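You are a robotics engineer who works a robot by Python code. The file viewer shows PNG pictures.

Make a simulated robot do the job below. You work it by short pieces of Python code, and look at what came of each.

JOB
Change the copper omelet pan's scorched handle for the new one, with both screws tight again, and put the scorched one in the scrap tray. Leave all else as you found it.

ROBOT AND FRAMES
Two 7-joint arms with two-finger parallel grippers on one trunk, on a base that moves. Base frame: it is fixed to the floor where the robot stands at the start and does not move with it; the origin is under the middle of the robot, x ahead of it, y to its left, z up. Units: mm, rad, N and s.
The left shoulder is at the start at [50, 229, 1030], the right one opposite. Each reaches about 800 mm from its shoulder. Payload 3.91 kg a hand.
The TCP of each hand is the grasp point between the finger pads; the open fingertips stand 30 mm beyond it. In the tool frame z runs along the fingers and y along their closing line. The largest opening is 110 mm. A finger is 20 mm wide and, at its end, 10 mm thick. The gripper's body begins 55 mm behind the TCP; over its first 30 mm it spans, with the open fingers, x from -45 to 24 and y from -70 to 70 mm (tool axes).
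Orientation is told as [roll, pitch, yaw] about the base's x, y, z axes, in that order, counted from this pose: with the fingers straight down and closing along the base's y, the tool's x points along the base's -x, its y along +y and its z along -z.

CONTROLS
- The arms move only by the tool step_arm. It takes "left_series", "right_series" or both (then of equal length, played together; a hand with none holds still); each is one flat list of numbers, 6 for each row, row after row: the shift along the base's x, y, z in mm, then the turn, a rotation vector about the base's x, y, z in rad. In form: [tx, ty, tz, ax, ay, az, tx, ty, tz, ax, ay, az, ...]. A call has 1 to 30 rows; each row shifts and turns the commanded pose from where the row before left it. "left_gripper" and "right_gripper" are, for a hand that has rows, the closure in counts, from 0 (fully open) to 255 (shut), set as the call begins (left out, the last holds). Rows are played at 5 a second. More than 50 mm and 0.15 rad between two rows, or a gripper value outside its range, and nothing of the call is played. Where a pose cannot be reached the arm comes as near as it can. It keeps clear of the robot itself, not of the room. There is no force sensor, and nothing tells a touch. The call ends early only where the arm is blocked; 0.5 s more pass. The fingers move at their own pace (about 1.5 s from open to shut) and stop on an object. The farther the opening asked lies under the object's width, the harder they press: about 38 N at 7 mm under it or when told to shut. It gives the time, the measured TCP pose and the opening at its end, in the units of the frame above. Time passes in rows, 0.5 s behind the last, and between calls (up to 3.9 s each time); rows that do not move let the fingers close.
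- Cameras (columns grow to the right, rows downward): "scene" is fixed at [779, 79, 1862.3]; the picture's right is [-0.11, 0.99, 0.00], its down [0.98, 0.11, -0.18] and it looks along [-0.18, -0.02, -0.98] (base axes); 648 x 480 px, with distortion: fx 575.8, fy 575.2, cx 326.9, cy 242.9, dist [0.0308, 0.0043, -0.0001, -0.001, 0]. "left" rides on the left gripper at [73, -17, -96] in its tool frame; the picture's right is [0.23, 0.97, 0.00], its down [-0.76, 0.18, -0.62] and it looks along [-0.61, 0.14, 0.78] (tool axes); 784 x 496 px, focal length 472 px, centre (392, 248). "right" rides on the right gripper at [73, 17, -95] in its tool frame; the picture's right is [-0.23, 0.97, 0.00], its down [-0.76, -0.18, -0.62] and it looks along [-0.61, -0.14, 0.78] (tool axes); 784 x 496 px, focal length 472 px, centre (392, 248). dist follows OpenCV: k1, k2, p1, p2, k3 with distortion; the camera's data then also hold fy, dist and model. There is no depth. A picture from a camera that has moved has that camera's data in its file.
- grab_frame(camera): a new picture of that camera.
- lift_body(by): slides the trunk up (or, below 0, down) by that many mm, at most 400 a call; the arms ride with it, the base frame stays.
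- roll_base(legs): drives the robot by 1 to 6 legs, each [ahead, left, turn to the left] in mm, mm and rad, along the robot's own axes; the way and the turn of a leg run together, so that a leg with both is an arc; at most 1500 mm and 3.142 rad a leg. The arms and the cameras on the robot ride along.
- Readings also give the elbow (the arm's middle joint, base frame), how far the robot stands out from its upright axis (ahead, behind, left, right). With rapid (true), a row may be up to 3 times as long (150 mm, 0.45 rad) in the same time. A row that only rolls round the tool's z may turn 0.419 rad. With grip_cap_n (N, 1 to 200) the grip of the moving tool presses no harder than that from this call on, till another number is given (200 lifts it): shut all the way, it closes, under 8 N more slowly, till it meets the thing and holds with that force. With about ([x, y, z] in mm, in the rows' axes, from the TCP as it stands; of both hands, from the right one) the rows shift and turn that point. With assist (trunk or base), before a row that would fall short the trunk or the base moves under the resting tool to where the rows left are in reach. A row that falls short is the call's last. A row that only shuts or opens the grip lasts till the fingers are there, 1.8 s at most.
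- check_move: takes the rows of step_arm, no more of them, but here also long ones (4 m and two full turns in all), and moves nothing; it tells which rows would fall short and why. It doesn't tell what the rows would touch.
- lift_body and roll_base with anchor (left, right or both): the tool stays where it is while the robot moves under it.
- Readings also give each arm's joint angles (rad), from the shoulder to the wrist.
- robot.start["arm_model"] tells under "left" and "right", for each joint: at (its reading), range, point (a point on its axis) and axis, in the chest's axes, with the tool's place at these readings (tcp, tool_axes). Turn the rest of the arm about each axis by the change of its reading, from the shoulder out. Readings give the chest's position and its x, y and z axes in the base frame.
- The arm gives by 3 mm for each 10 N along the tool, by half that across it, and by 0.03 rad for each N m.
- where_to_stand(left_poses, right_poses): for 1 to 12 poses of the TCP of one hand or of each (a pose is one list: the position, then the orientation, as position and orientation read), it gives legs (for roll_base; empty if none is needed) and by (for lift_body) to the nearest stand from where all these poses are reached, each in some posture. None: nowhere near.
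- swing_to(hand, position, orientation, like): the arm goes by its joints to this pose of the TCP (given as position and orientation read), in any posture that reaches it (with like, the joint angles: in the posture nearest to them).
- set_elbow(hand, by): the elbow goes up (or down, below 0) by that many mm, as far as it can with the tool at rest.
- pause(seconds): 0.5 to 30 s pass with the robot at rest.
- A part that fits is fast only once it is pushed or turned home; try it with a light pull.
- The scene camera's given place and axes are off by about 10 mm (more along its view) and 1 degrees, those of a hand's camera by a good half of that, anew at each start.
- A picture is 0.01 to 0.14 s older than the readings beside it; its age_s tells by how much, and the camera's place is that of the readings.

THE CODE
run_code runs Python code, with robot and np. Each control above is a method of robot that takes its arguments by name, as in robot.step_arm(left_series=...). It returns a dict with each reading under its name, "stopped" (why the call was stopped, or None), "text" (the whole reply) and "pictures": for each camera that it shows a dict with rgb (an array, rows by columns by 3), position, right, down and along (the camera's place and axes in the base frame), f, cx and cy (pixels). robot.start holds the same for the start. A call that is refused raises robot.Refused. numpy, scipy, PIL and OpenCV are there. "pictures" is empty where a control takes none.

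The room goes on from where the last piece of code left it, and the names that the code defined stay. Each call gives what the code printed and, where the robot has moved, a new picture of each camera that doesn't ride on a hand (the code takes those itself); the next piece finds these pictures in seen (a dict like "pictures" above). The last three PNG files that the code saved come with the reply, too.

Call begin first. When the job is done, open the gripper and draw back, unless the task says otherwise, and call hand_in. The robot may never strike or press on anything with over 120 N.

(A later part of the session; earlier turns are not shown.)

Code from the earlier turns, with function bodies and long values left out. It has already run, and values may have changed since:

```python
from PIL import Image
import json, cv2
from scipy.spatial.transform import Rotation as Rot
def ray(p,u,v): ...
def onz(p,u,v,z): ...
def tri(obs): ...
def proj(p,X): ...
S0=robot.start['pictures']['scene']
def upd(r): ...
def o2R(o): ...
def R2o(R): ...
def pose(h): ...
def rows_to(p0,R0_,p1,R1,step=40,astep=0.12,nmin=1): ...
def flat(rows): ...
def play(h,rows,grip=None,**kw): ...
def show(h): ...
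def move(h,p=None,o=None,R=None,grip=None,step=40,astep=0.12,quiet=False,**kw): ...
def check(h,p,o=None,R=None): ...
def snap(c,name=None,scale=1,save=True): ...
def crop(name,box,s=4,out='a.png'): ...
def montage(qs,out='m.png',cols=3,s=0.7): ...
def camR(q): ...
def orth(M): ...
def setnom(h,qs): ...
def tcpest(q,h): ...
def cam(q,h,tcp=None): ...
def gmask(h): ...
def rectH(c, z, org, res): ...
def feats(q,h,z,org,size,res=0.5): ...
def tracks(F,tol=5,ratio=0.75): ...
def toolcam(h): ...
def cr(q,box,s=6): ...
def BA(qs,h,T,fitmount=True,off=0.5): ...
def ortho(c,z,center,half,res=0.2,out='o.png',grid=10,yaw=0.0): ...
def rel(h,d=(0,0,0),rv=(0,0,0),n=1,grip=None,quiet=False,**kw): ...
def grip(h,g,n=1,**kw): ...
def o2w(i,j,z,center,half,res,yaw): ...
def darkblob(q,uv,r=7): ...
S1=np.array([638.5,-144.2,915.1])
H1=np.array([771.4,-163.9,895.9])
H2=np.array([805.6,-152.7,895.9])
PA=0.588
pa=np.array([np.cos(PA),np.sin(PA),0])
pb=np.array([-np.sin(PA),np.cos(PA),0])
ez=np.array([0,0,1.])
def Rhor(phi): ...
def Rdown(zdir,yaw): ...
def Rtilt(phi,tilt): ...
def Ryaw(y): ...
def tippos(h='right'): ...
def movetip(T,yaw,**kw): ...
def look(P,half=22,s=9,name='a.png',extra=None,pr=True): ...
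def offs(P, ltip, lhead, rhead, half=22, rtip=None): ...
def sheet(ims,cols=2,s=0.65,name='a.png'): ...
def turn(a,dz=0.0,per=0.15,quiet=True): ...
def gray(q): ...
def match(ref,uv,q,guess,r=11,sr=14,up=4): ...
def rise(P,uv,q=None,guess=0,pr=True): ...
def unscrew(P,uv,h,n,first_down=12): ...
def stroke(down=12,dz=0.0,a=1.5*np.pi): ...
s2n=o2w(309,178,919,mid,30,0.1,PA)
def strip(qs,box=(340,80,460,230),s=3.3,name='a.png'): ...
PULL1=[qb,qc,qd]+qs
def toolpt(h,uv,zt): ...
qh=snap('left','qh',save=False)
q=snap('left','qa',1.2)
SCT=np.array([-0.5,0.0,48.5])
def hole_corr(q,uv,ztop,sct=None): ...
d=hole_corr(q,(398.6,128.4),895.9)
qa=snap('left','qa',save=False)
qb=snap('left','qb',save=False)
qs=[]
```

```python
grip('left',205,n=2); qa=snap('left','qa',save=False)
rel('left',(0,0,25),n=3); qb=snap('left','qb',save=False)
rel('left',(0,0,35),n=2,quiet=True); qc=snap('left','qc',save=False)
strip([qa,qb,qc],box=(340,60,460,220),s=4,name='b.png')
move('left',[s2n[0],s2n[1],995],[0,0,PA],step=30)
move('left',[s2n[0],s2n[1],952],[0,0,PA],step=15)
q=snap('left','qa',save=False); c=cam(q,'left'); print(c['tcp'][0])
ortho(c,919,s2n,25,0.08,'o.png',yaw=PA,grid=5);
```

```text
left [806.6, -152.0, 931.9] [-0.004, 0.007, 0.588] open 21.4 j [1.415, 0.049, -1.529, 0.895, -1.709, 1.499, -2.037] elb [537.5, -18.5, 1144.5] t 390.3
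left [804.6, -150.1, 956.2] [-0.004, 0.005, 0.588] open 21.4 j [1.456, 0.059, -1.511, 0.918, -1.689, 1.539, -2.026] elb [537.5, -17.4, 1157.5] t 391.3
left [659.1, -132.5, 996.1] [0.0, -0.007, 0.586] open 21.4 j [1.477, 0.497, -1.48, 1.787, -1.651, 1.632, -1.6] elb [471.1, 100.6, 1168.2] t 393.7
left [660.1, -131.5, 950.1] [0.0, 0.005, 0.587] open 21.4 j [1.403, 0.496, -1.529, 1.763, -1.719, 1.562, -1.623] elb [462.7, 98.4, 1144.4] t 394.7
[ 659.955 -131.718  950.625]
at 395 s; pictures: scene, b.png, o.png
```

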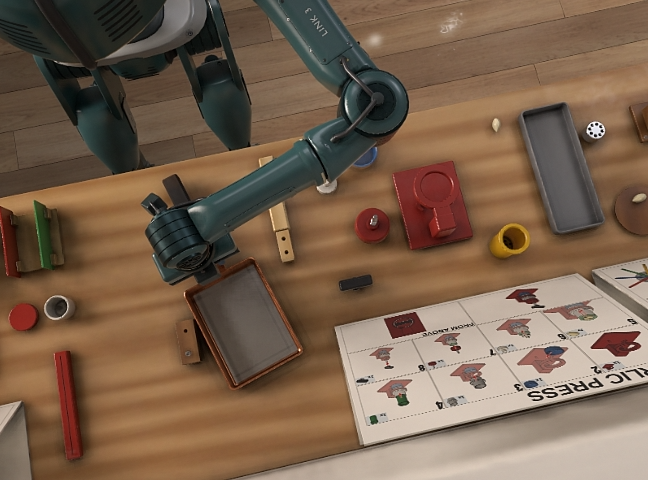

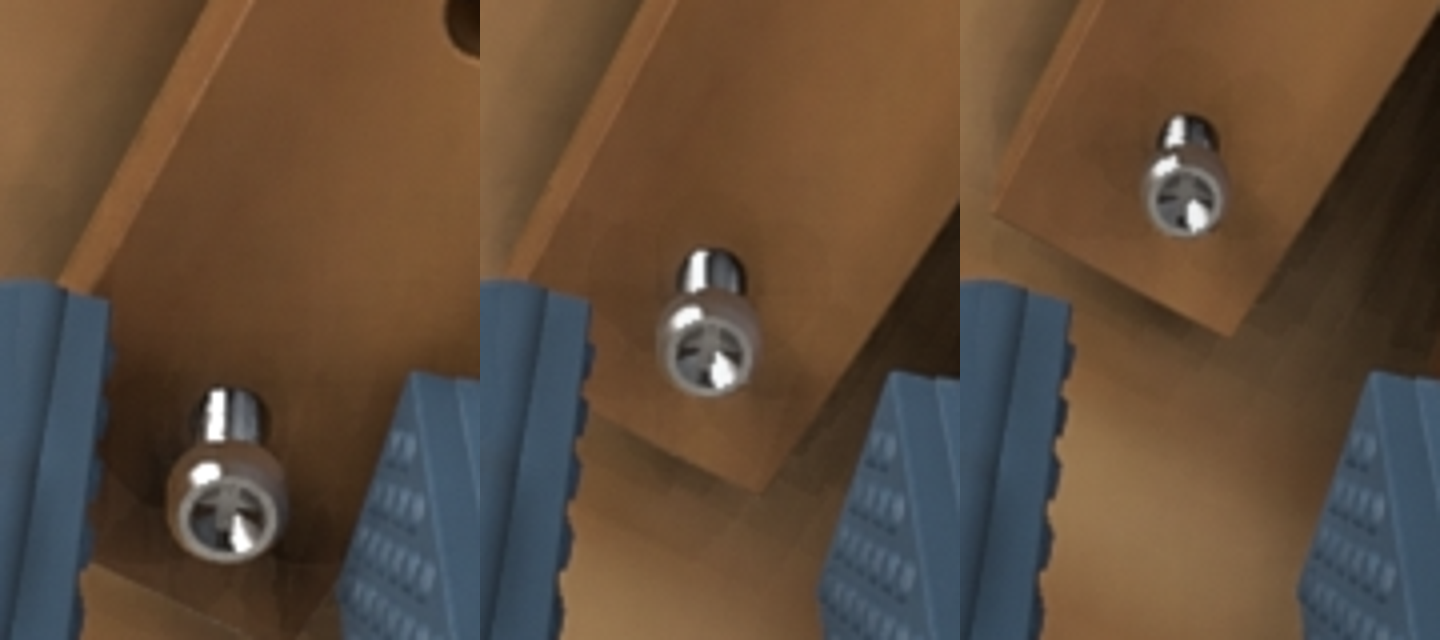

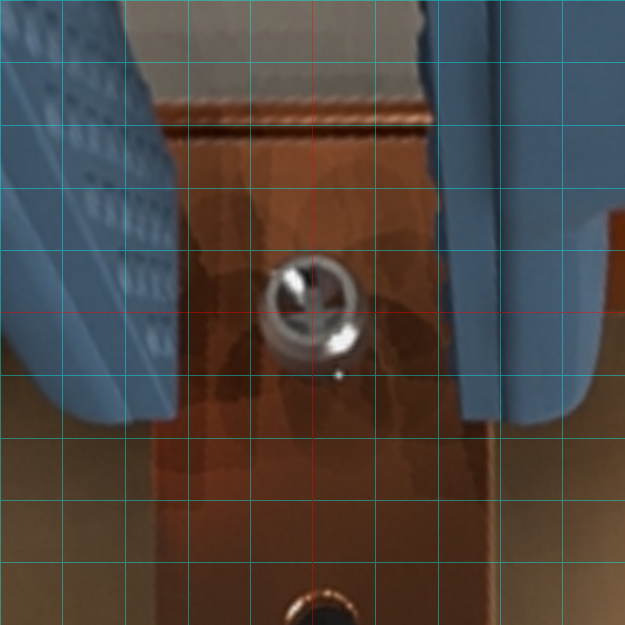

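```python
rel('left',0.7*pb+[0,0,-7.8],n=3)
grip('left',255,grip_cap_n=15); grip('left',255)
qs=[snap('left','qb',save=False)]
for dz in (4,12,10):
    rel('left',(0,0,dz),n=3); qs.append(snap('left','qa',save=False))
strip(qs,box=(340,60,460,220),name='b.png')
PULL2=qs
```

```text
left [658.7, -131.1, 942.6] [-0.002, 0.005, 0.587] open 21.4 j [1.389, 0.497, -1.536, 1.758, -1.731, 1.548, -1.627] elb [463.5, 96.5, 1142.7] t 395.6
left [658.7, -131.1, 942.6] [0.0, 0.005, 0.587] open 8.3 j [1.389, 0.497, -1.536, 1.758, -1.731, 1.548, -1.627] elb [463.5, 96.5, 1142.7] t 396.8
left [658.7, -131.1, 942.6] [0.0, 0.005, 0.587] open 8.3 j [1.389, 0.497, -1.536, 1.758, -1.731, 1.548, -1.627] elb [463.5, 96.5, 1142.7] t 397.1
left [659.1, -131.8, 945.9] [0.0, 0.005, 0.587] open 8.3 j [1.396, 0.497, -1.532, 1.759, -1.726, 1.555, -1.627] elb [464.9, 97.3, 1145.3] t 398.0
left [659.4, -131.6, 958.8] [0.0, 0.003, 0.587] open 8.3 j [1.415, 0.497, -1.518, 1.766, -1.705, 1.574, -1.621] elb [466.9, 98.9, 1151.3] t 398.9
left [659.5, -132.0, 968.3] [0.0, 0.005, 0.587] open 8.3 j [1.429, 0.497, -1.506, 1.768, -1.688, 1.592, -1.62] elb [464.5, 98.1, 1152.8] t 399.9
at 400 s; pictures: scene, b.png
```

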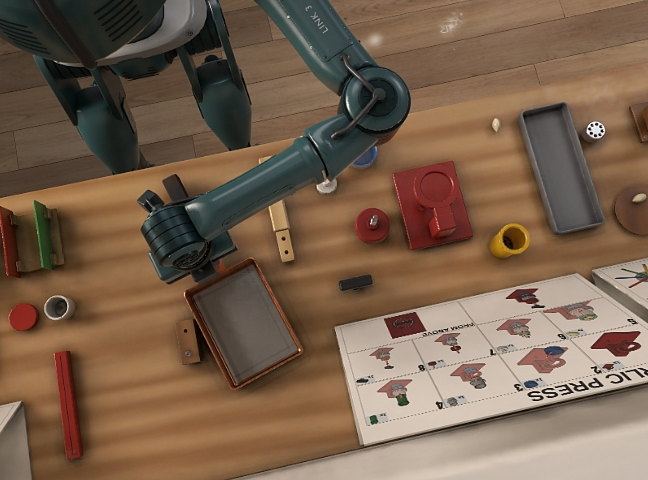

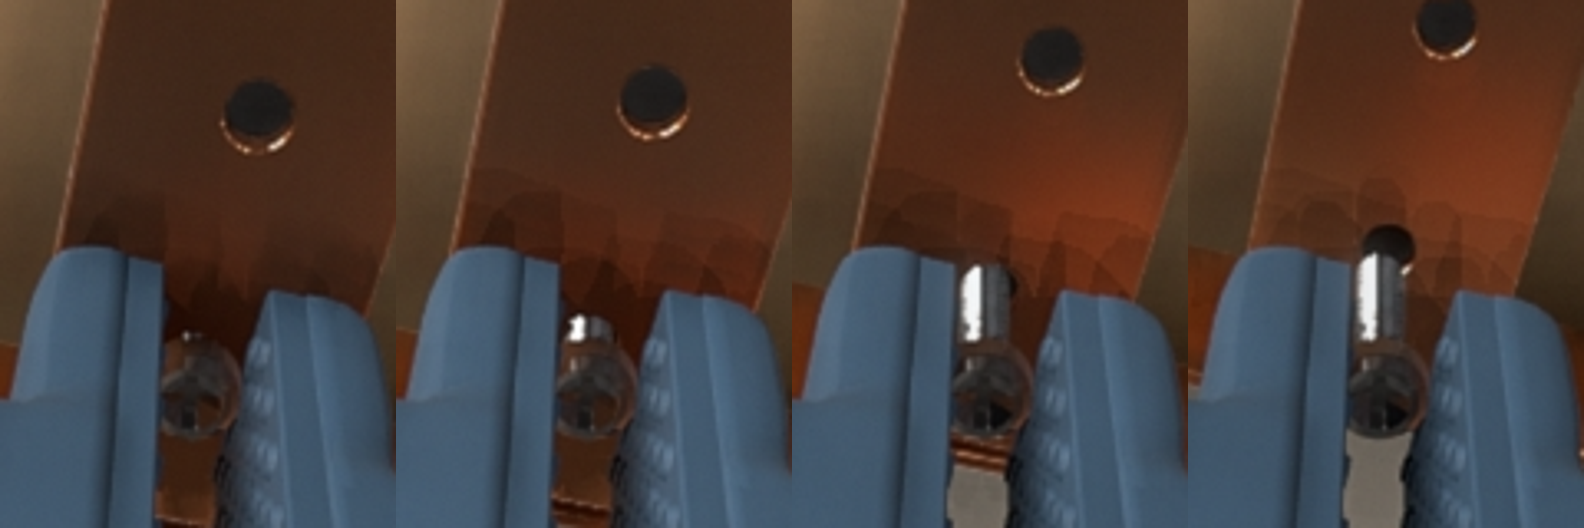

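```python
rel('left',(0,0,25),quiet=True)
move('left',H1+[0,0,100],[0,0,PA],step=30)
move('left',H1+[0,0,62],[0,0,PA],step=15)
q=snap('left','qa',save=False)
strip([q],box=(370,100,430,200),s=10)
```

```text
left [771.0, -163.0, 994.1] [0.01, 0.001, 0.587] open 8.3 j [1.504, 0.152, -1.489, 1.175, -1.662, 1.62, -1.868] elb [526.6, 10.0, 1172.8] t 401.8
left [771.9, -163.4, 957.6] [-0.005, -0.006, 0.587] open 8.3 j [1.447, 0.157, -1.518, 1.176, -1.7, 1.55, -1.869] elb [526.8, 5.8, 1156.5] t 402.7
at 403 s; pictures: scene, a.png
```

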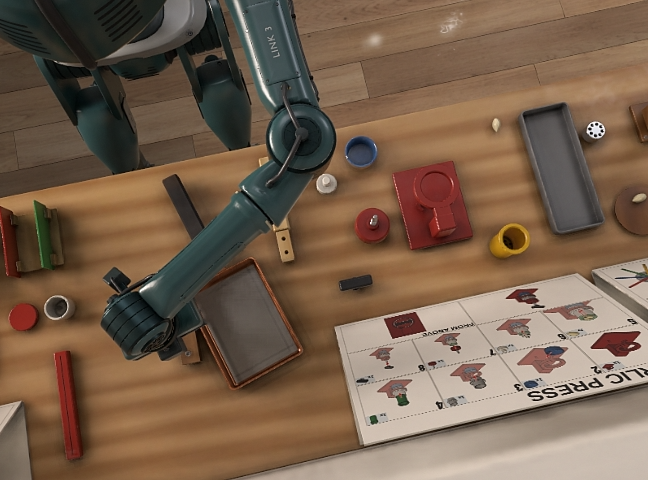

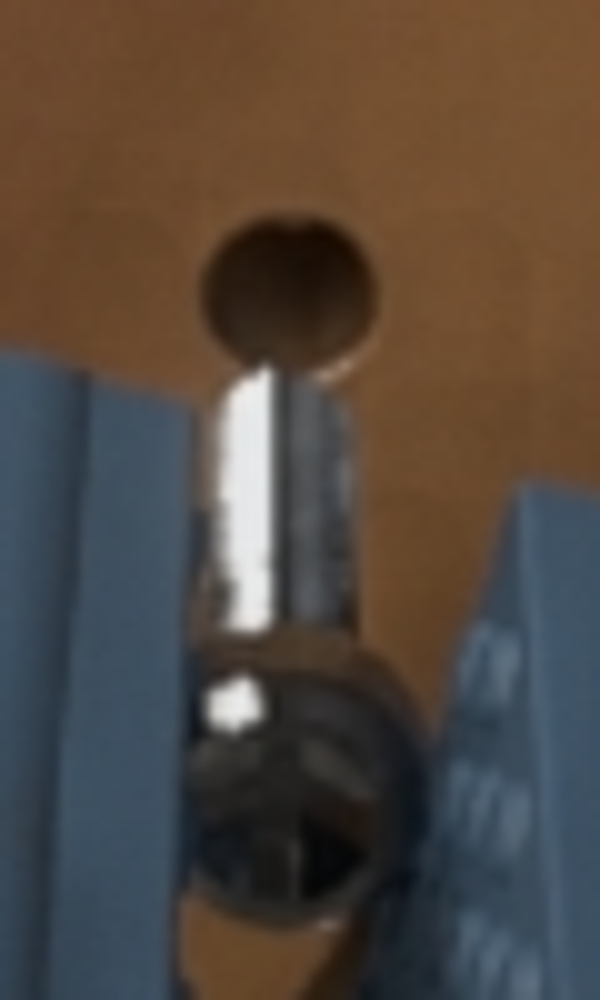

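```python
d=hole_corr(q,(399.1,129.9),895.9,np.array([0.5,0.2,48.5]))
rel('left',(d[0],d[1],d[2]+6),n=2); qa=snap('left','qa',save=False)
rel('left',(0,0,-4),n=2); qb=snap('left','qb',save=False)
strip([qa,qb],box=(375,110,425,200),s=8)
```

```text
hole-tip [  0.7     0.597 -13.348]
left [771.3, -163.9, 951.5] [-0.006, -0.006, 0.587] open 8.3 j [1.436, 0.157, -1.524, 1.173, -1.705, 1.538, -1.871] elb [524.7, 9.8, 1151.8] t 403.5
left [771.9, -163.5, 947.5] [-0.005, -0.006, 0.587] open 8.3 j [1.431, 0.155, -1.527, 1.169, -1.71, 1.531, -1.873] elb [524.4, 13.2, 1148.6] t 404.2
at 404 s; pictures: scene, a.png
```

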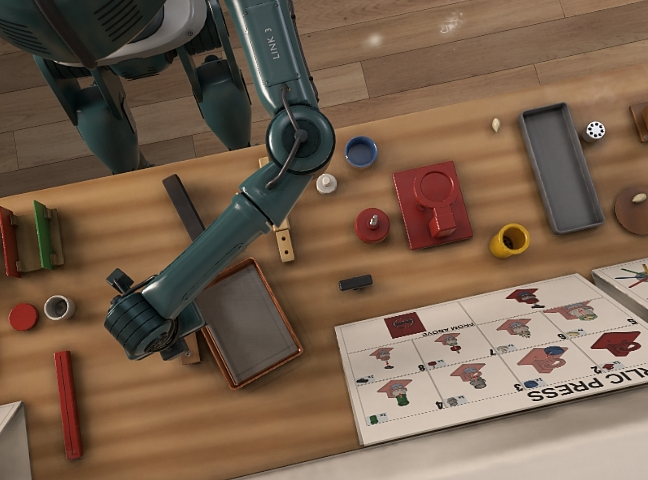

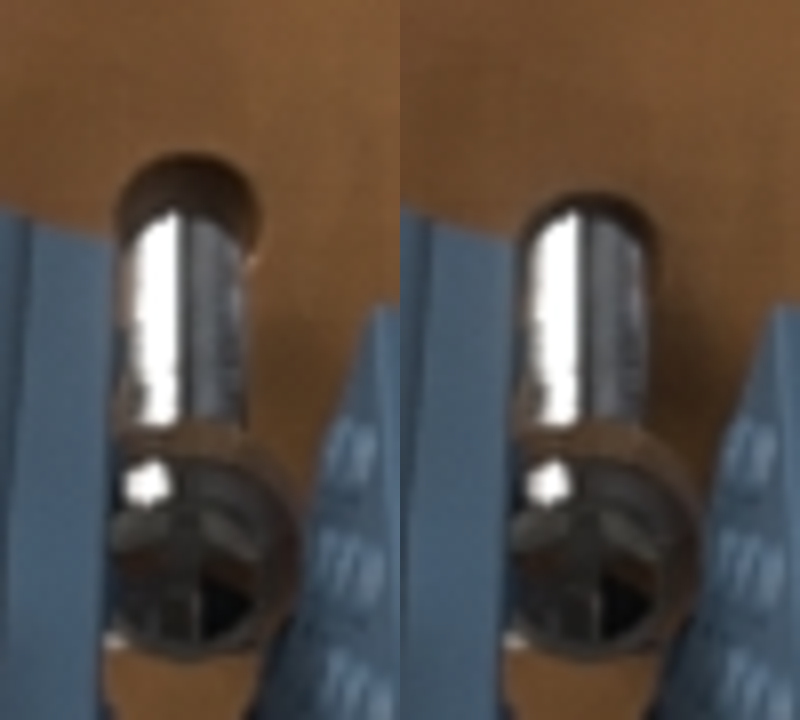

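```python
qs=[]
for dz in (4,4,5):
    rel('left',(0,0,-dz),n=2); qs.append(snap('left','qa',save=False))
strip(qs,box=(375,110,425,200),s=8)
```

```text
left [769.9, -163.0, 944.9] [-0.006, -0.006, 0.587] open 8.3 j [1.426, 0.154, -1.531, 1.164, -1.714, 1.525, -1.874] elb [525.8, 10.5, 1150.1] t 405.1
left [771.9, -163.0, 940.1] [-0.006, -0.006, 0.587] open 8.3 j [1.419, 0.152, -1.534, 1.161, -1.717, 1.518, -1.876] elb [526.7, 10.4, 1144.6] t 405.7
left [771.6, -164.0, 934.5] [-0.006, -0.006, 0.587] open 8.2 j [1.412, 0.15, -1.538, 1.155, -1.723, 1.51, -1.878] elb [526.7, 12.7, 1143.3] t 406.4
at 406 s; pictures: scene, a.png
```

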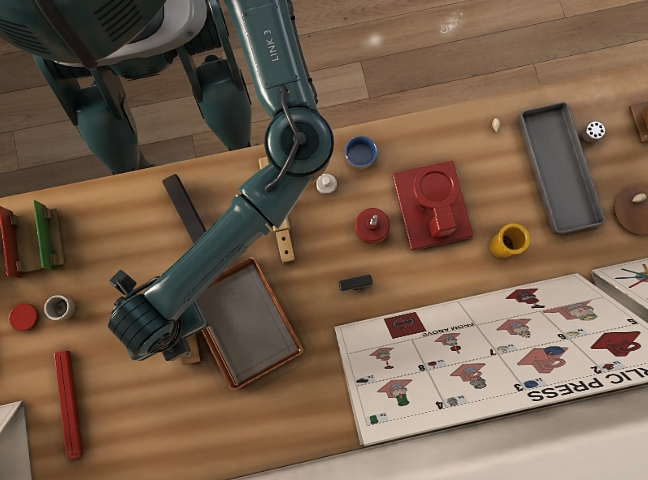

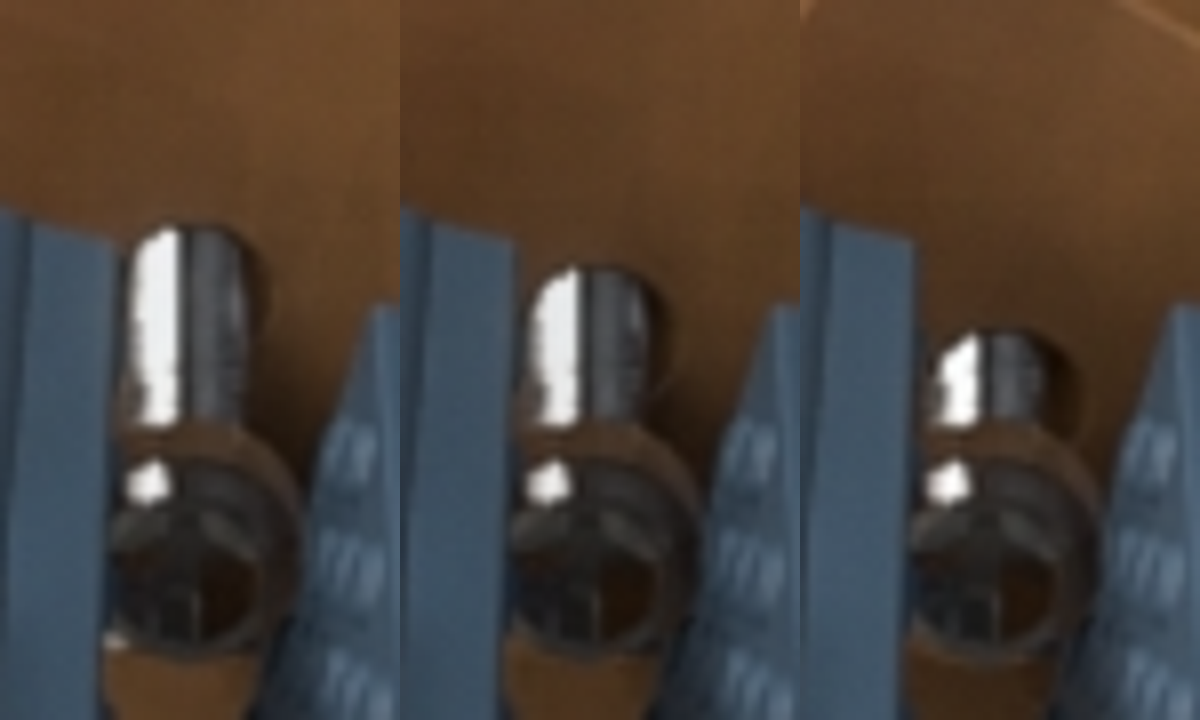

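```python
grip('left',205,n=2)
rel('left',(0,0,70),n=4); qc=snap('left','qc',save=False)
strip([qc],box=(300,30,500,220),s=4,name='b.png')
move('left',S1+[0,0,150]-30*pa,[0,0,PA],grip=120)
qa=snap('left','qa',save=False)
move('left',S1+[0,0,110]-60*pa,[0,0,PA])
qb=snap('left','qb',save=False)
ws=[ortho(cam(x,'left'),910.5,S1-55*pa,110,0.2,None,yaw=PA)[:,350:750] for x in (qa,qb)]
Image.fromarray(np.hstack(ws)).save('o.png')
```

```text
left [771.6, -164.0, 934.4] [-0.006, -0.006, 0.587] open 21.2 j [1.412, 0.15, -1.538, 1.155, -1.723, 1.51, -1.878] elb [526.7, 12.7, 1143.3] t 407.2
left [772.1, -161.4, 1004.5] [-0.006, -0.006, 0.587] open 21.2 j [1.522, 0.162, -1.48, 1.19, -1.649, 1.621, -1.864] elb [523.9, 12.8, 1177.2] t 408.5
left [612.5, -163.6, 1064.6] [-0.003, 0.001, 0.589] open 58.1 j [1.581, 0.487, -1.377, 1.95, -1.489, 1.749, -1.412] elb [470.2, 97.5, 1198.9] t 410.0
left [589.0, -176.2, 1025.4] [-0.002, 0.003, 0.589] open 58.1 j [1.51, 0.489, -1.431, 2.051, -1.567, 1.691, -1.323] elb [469.3, 97.4, 1178.5] t 410.7
at 411 s; pictures: scene, b.png, o.png
```

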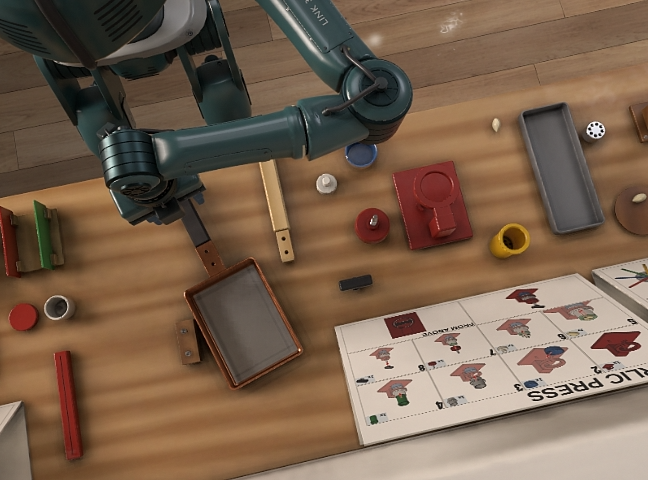

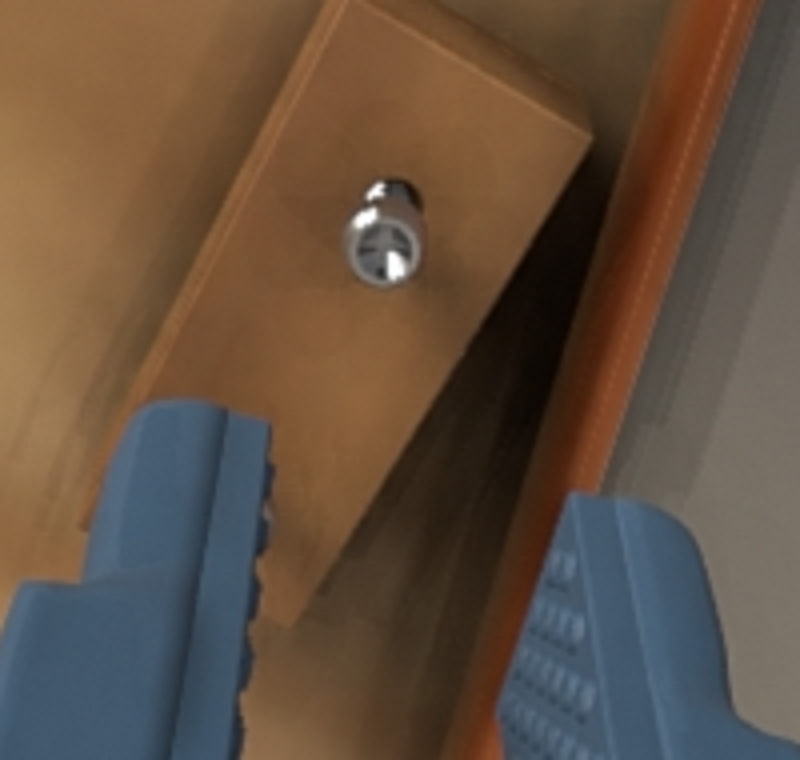

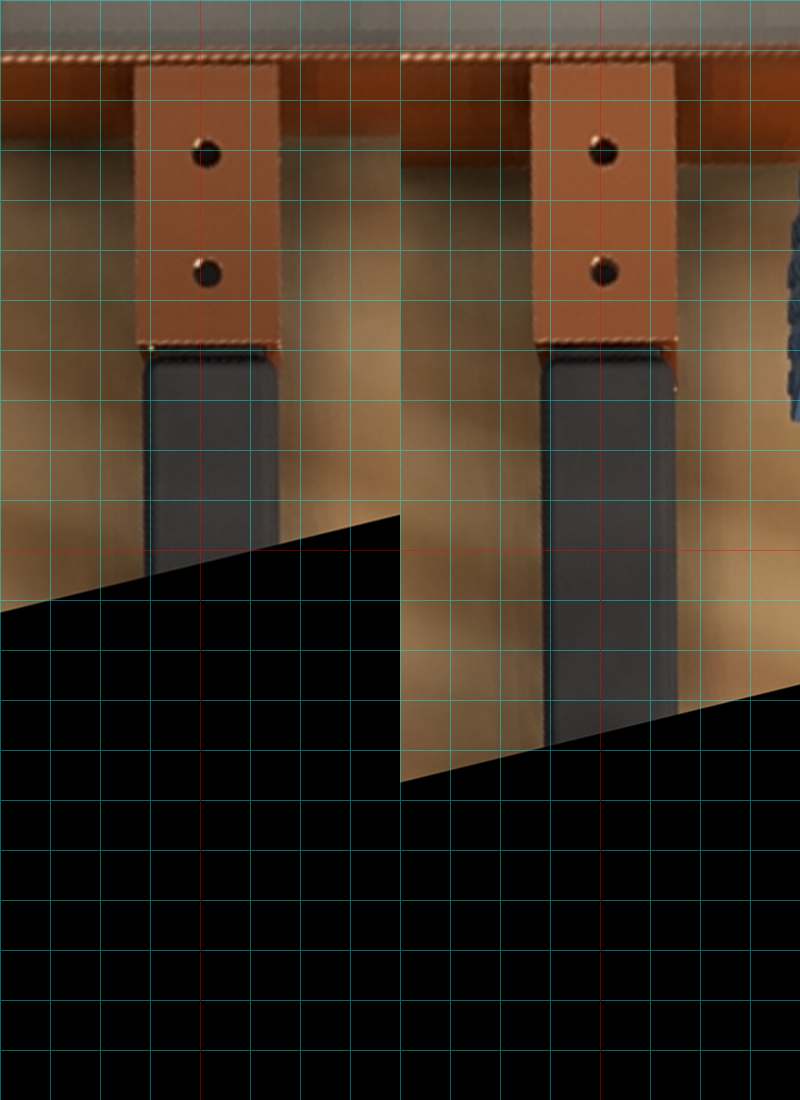

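```python
PA2=0.596; pa2=np.array([np.cos(PA2),np.sin(PA2),0]); pb2=np.array([-np.sin(PA2),np.cos(PA2),0])
HO1=S1+0.5*pa-1.2*pb; HO1[2]=911.3
G=HO1-45*pa2-0.4*pb2; G[2]=921
move('left',G+[0,0,40],[0,0,PA2],step=25)
p,R=tcpest(snap('left','qa',save=False),'left')
rel('left',G-p,Rot.from_matrix(Ryaw(PA2)@R.T).as_rotvec(),n=4)
qa=snap('left','qa',save=False)
grip('left',255,grip_cap_n=30); grip('left',255)
qb=snap('left','qb',save=False); OLDG=tcpest(qb,'left'); print(OLDG)
rel('left',-8*pa2,n=4)
qc=snap('left','qc',save=False)
strip([qa,qb,qc],box=(280,60,520,340),s=2.2)
```

```text
left [602.5, -172.3, 961.8] [0.009, 0.003, 0.6] open 58.1 j [1.403, 0.487, -1.529, 1.988, -1.719, 1.604, -1.375] elb [466.2, 94.3, 1147.8] t 411.7
left [601.7, -169.3, 921.8] [-0.006, -0.004, 0.589] open 58.1 j [1.335, 0.496, -1.585, 1.974, -1.817, 1.532, -1.398] elb [462.6, 93.1, 1128.4] t 413.0
left [601.8, -169.3, 921.7] [-0.004, -0.004, 0.589] open 26.9 j [1.335, 0.496, -1.585, 1.974, -1.815, 1.534, -1.398] elb [464.4, 97.7, 1123.3] t 414.3
left [601.8, -169.3, 921.7] [-0.004, -0.004, 0.589] open 26.9 j [1.335, 0.496, -1.585, 1.974, -1.815, 1.534, -1.398] elb [464.4, 97.7, 1123.3] t 414.6
(array([ 602.134, -169.294,  920.95 ]), array([[-0.831, -0.556,  0.006],
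       [-0.556,  0.831, -0.   ],
       [-0.005, -0.003, -1.   ]]))
left [596.4, -174.1, 921.9] [-0.003, -0.006, 0.592] open 26.9 j [1.332, 0.492, -1.588, 1.993, -1.822, 1.538, -1.372] elb [462.4, 96.0, 1126.6] t 415.6
at 416 s; pictures: scene, a.png
```

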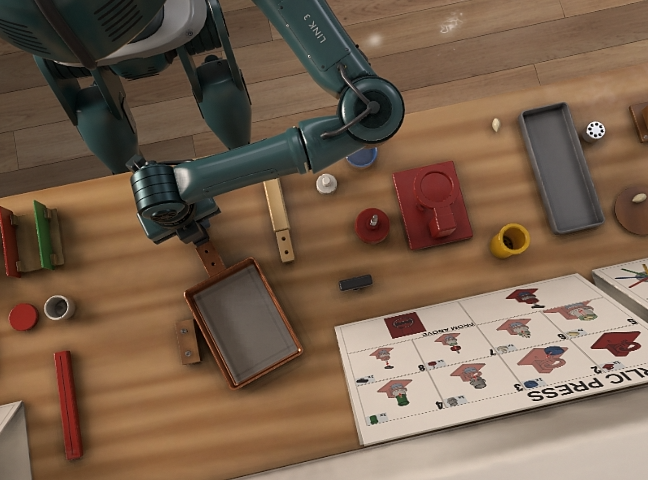

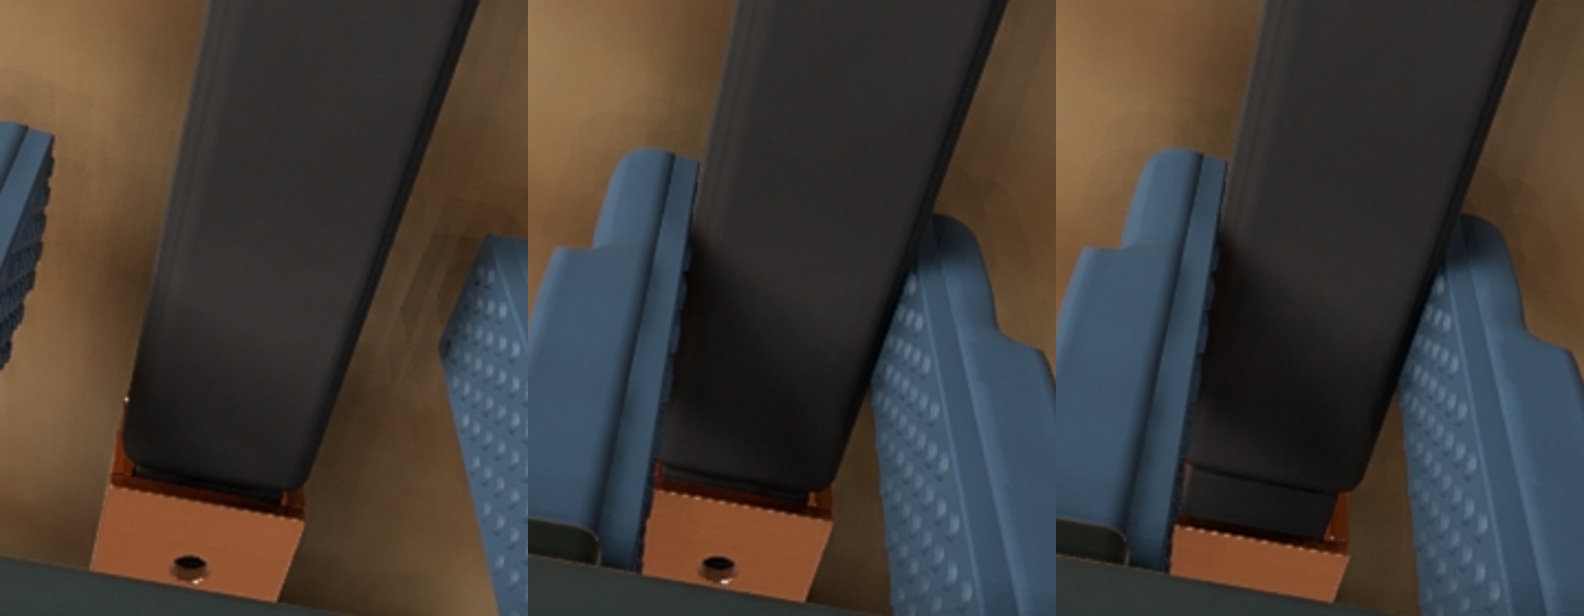

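```python
rel('left',-22*pa2,n=6); Sa=snap('scene','Sa',save=False)
rel('left',-40*pa2,n=8); Sb=snap('scene','Sb',save=False)
Image.fromarray(np.hstack([cr(x,(140,190,320,400),3) for x in (S0,Sa,Sb)])).save('a.png')
```

```text
left [577.5, -186.5, 920.2] [-0.003, -0.005, 0.588] open 26.9 j [1.323, 0.48, -1.597, 2.058, -1.838, 1.548, -1.299] elb [461.7, 94.0, 1122.1] t 417.1
left [545.6, -209.1, 920.0] [-0.003, -0.005, 0.588] open 26.9 j [1.304, 0.44, -1.614, 2.155, -1.866, 1.573, -1.162] elb [472.1, 80.2, 1119.2] t 419.0
at 419 s; pictures: scene, a.png
```

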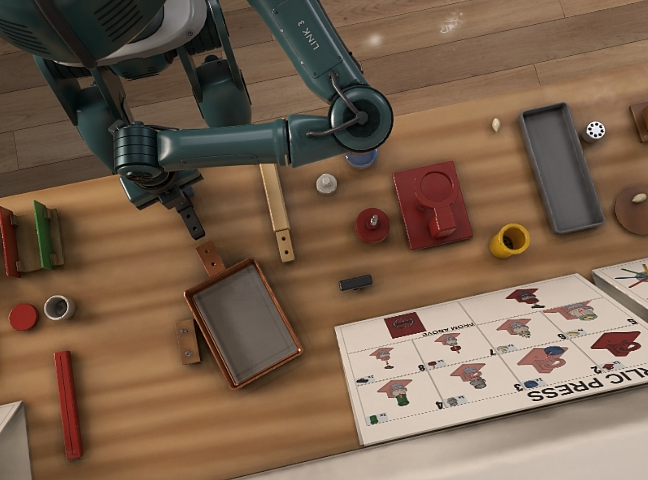

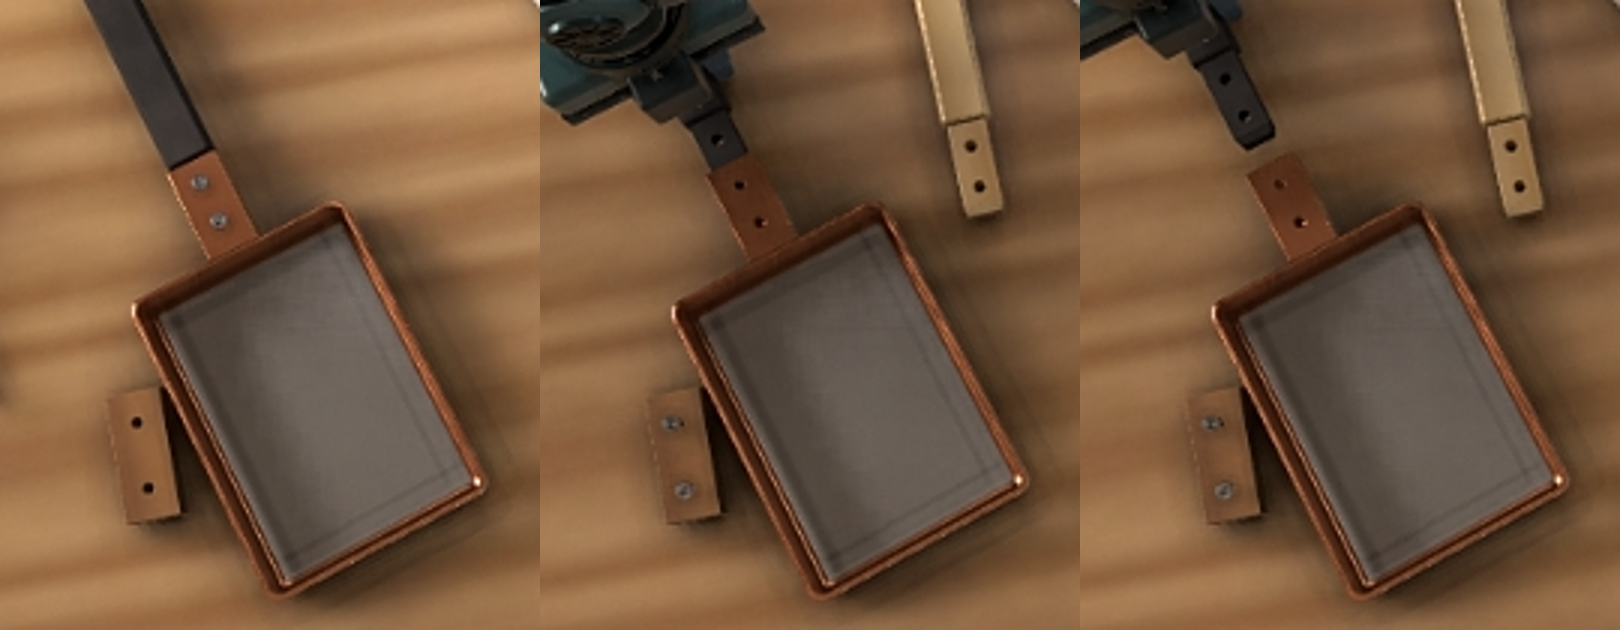

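```python
rel('left',(0,0,40),n=2,quiet=True)
PARK=HO1-63*pa2-85*pb2
move('left',[PARK[0],PARK[1],960],[0,0,PA2],step=30)
move('left',[PARK[0],PARK[1],916],[0,0,PA2],step=15)
for i in range(4):
    rel('left',(0,0,-2),quiet=True); print(tcpest(snap('left','qa',save=False),'left')[0])
snap('left','qa',1);
```

```text
left [635.4, -247.9, 959.8] [-0.001, -0.002, 0.598] open 26.9 j [1.396, 0.215, -1.524, 1.78, -1.737, 1.614, -1.316] elb [515.2, 27.2, 1145.0] t 421.1
left [636.0, -251.9, 916.1] [-0.001, -0.004, 0.598] open 26.9 j [1.33, 0.204, -1.592, 1.747, -1.819, 1.545, -1.325] elb [513.3, 21.6, 1118.2] t 422.1
[ 636.446 -251.988  915.062]
[ 635.39  -251.836  911.61 ]
[ 635.49  -251.759  911.153]
[ 635.449 -251.753  910.682]
at 424 s; pictures: scene, qa.png
```

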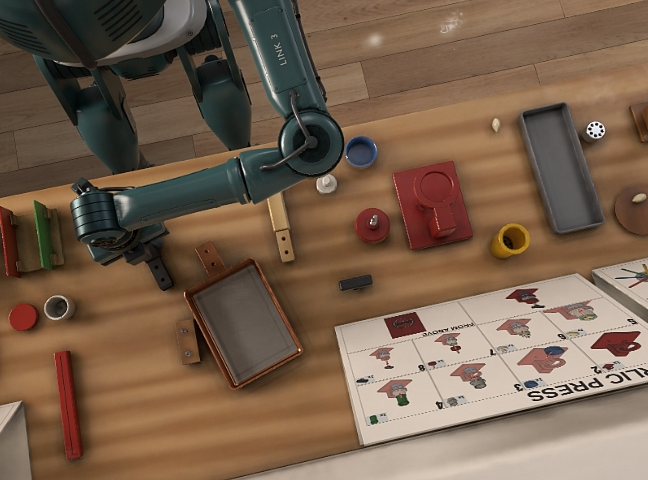

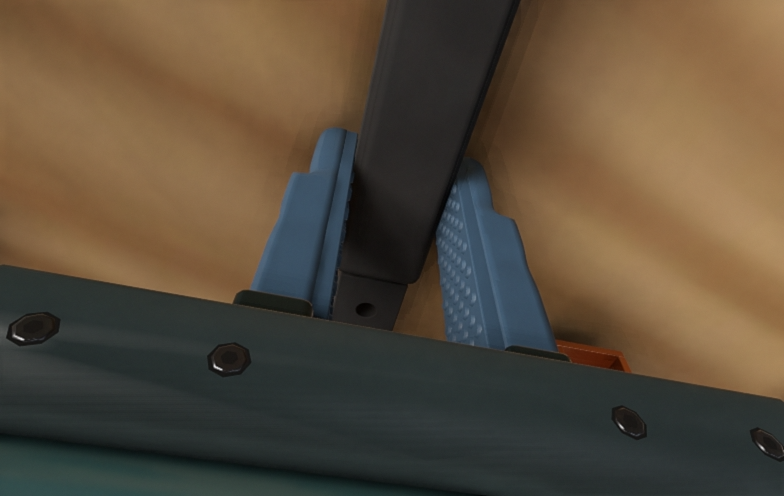

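```python
rel('left',(0,0,2.5),quiet=True)
grip('left',140,n=2)
rel('left',(0,0,70),n=3,quiet=True)
P=HO1-70*pa2; P[2]=975
move('left',P,[0,0,PA2],grip=100)
P=HO1-50*pa2; P[2]=955
move('left',P,R=Rot.from_rotvec(-0.3*pb2).as_matrix()@Ryaw(PA2),step=20)
M1=snap('left','M1',1.5)
move('left',[540,-45,1040],[0,0,0.33])
N1=snap('left','N1',save=False)
move('left',[570,-35,990],[0,0,0.33])
N2=snap('left','N2',save=False)
ws=[ortho(cam(x,'left'),897,(565,-34),110,0.2,None,yaw=0.33)[:,350:750] for x in (N1,N2)]
Image.fromarray(np.hstack(ws)).save('o.png')
```

```text
left [635.0, -251.8, 911.3] [0.0, 0.009, 0.599] open 50.1 j [1.319, 0.204, -1.595, 1.735, -1.817, 1.534, -1.335] elb [512.3, 23.3, 1116.2] t 425.7
left [579.5, -184.1, 974.5] [-0.004, -0.006, 0.597] open 67.3 j [1.407, 0.48, -1.503, 2.082, -1.709, 1.634, -1.281] elb [468.9, 93.8, 1147.0] t 427.9
left [599.8, -173.1, 954.3] [0.004, -0.299, 0.592] open 67.3 j [1.428, 0.438, -1.635, 2.143, -2.021, 1.658, -1.175] elb [478.5, 84.2, 1147.7] t 428.9
left [539.7, -47.4, 1042.0] [-0.002, -0.002, 0.325] open 67.3 j [1.559, 0.979, -1.414, 2.227, -1.487, 1.691, -1.894] elb [344.2, 177.8, 1194.1] t 430.4
left [570.6, -32.5, 989.8] [0.003, 0.003, 0.338] open 67.3 j [1.452, 0.941, -1.482, 2.107, -1.634, 1.606, -1.972] elb [354.5, 175.9, 1170.3] t 431.2
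at 431 s; pictures: scene, M1.png, o.png
```

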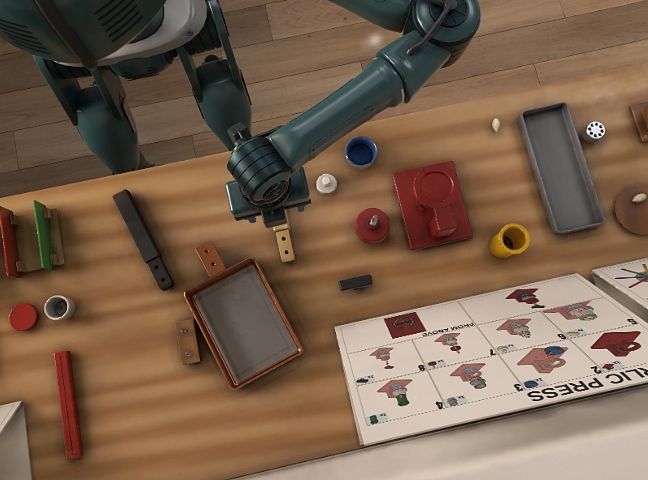

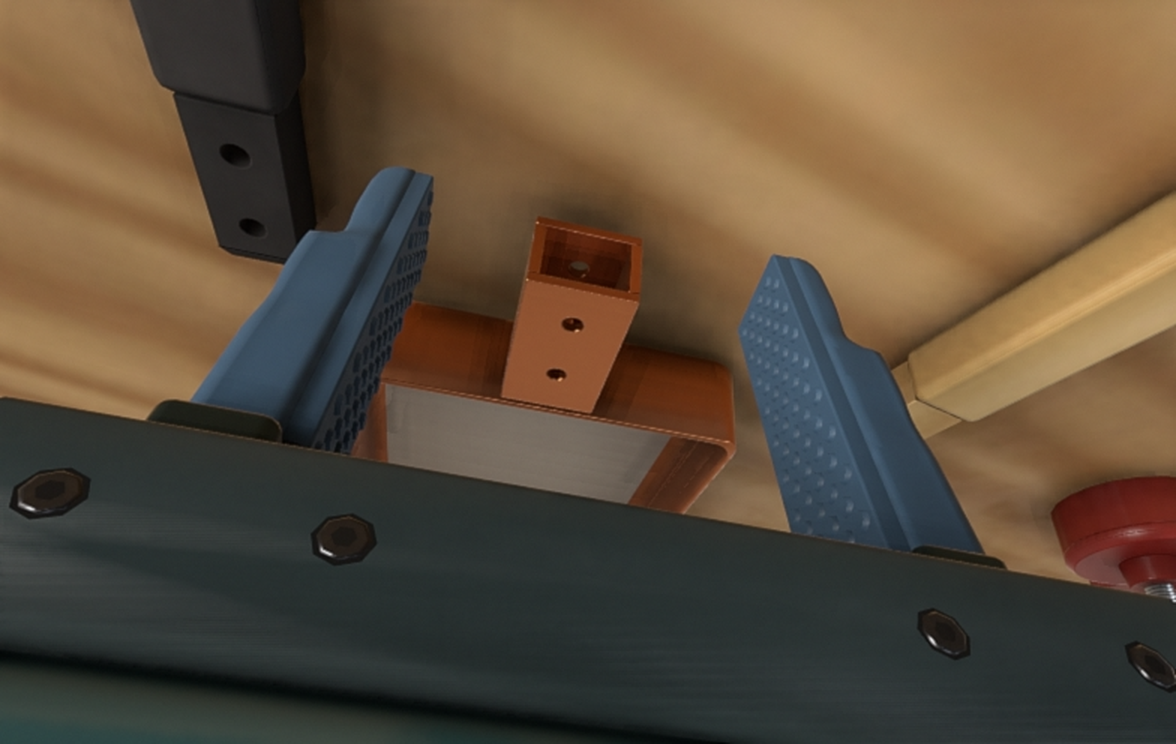

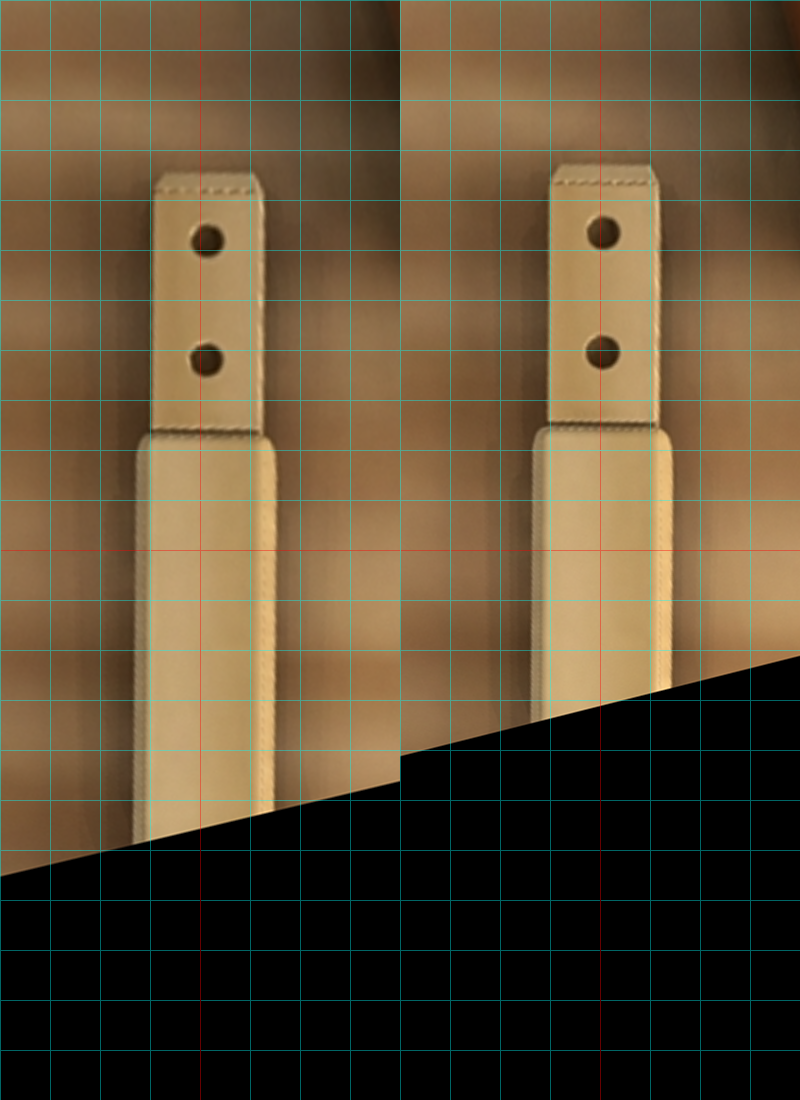

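```python
def planeview(c,org,ex,ey,hx,hy,res=0.05,grid=2):
    K=np.array([[c['f'],0,c['cx']-.5],[0,c['f'],c['cy']-.5],[0,0,1]])
    o=np.array(org)-hx*ex+hy*ey
    H=K@camR(c).T@np.column_stack([res*ex,-res*ey,o-c['position']])
    n=(int(2*hx/res),int(2*hy/res))
    w=cv2.warpPerspective(c['rgb'],H,n,flags=cv2.INTER_CUBIC|cv2.WARP_INVERSE_MAP); ov=w.copy()
    if grid:
        for k in np.arange(-(hx//grid)*grid,hx,grid): cv2.line(ov,(int((hx+k)/res),0),(int((hx+k)/res),n[1]),(255,0,0) if k==0 else (0,255,255),1)
        for k in np.arange(-(hy//grid)*grid,hy,grid): cv2.line(ov,(0,int((hy-k)/res)),(n[0],int((hy-k)/res)),(255,0,0) if k==0 else (0,255,255),1)
    return cv2.addWeighted(w,0.7,ov,0.3,0)
cm=cam(M1,'left'); a=onz(cm,527/1.5,277/1.5,911.3); b=onz(cm,639/1.5,299/1.5,911.3); print(a,b,(a-HO1)@pa2,(b-HO1)@pa2,(a-HO1)@pb2,(b-HO1)@pb2)
m0=(a+b)/2; m0[2]=900
Image.fromarray(planeview(cm,m0,-pb2,ez,20,20,grid=5)).save('a.png')
na=np.array([np.cos(0.326),np.sin(0.326),0]); nb=np.array([-np.sin(0.326),np.cos(0.326),0])
GN=np.array([565,-34,912.])-6*na-0.7*nb
move('left',GN+[0,0,35],[0,0,0.326],step=25,grip=130)
p,R=tcpest(snap('left','qa',save=False),'left')
rel('left',GN-p,Rot.from_matrix(Ryaw(0.326)@R.T).as_rotvec()*0.6,n=4)
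qa=snap('left','qa',save=False)
grip('left',255,grip_cap_n=30); grip('left',255)
qb=snap('left','qb',save=False); NEWG=tcpest(qb,'left'); print(NEWG)
rel('left',(0,0,45),n=4)
qc=snap('left','qc',save=False)
strip([qa,qb,qc],box=(280,60,520,340),s=2.2,name='b.png')
```

```text
[ 636.043 -164.072  911.3  ] [ 619.931 -141.192  911.3  ] -13.678588143952062 -14.168868326733843 -13.862383985213043 14.116800883800083
left [558.0, -37.1, 945.1] [0.005, 0.0, 0.324] open 53.6 j [1.363, 0.955, -1.532, 2.138, -1.744, 1.527, -1.963] elb [349.3, 173.7, 1151.6] t 432.1
left [558.3, -37.7, 913.2] [0.005, 0.0, 0.324] open 53.6 j [1.306, 0.939, -1.588, 2.1, -1.824, 1.456, -1.97] elb [348.5, 172.1, 1143.1] t 433.3
left [558.4, -37.5, 913.1] [-0.006, 0.0, 0.324] open 27.1 j [1.304, 0.944, -1.585, 2.1, -1.82, 1.449, -1.977] elb [346.8, 173.4, 1143.2] t 434.6
left [558.4, -37.5, 913.1] [-0.006, 0.0, 0.324] open 27.0 j [1.304, 0.944, -1.585, 2.1, -1.82, 1.449, -1.977] elb [346.8, 173.4, 1143.2] t 434.9
(array([559.564, -36.952, 912.982]), array([[-0.948, -0.318,  0.   ],
       [-0.318,  0.948, -0.005],
       [ 0.001, -0.004, -1.   ]]))
left [559.6, -36.3, 957.5] [-0.006, 0.0, 0.324] open 27.0 j [1.379, 0.958, -1.522, 2.136, -1.717, 1.534, -1.97] elb [348.0, 175.3, 1159.4] t 436.1
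at 436 s; pictures: scene, a.png, b.png
```

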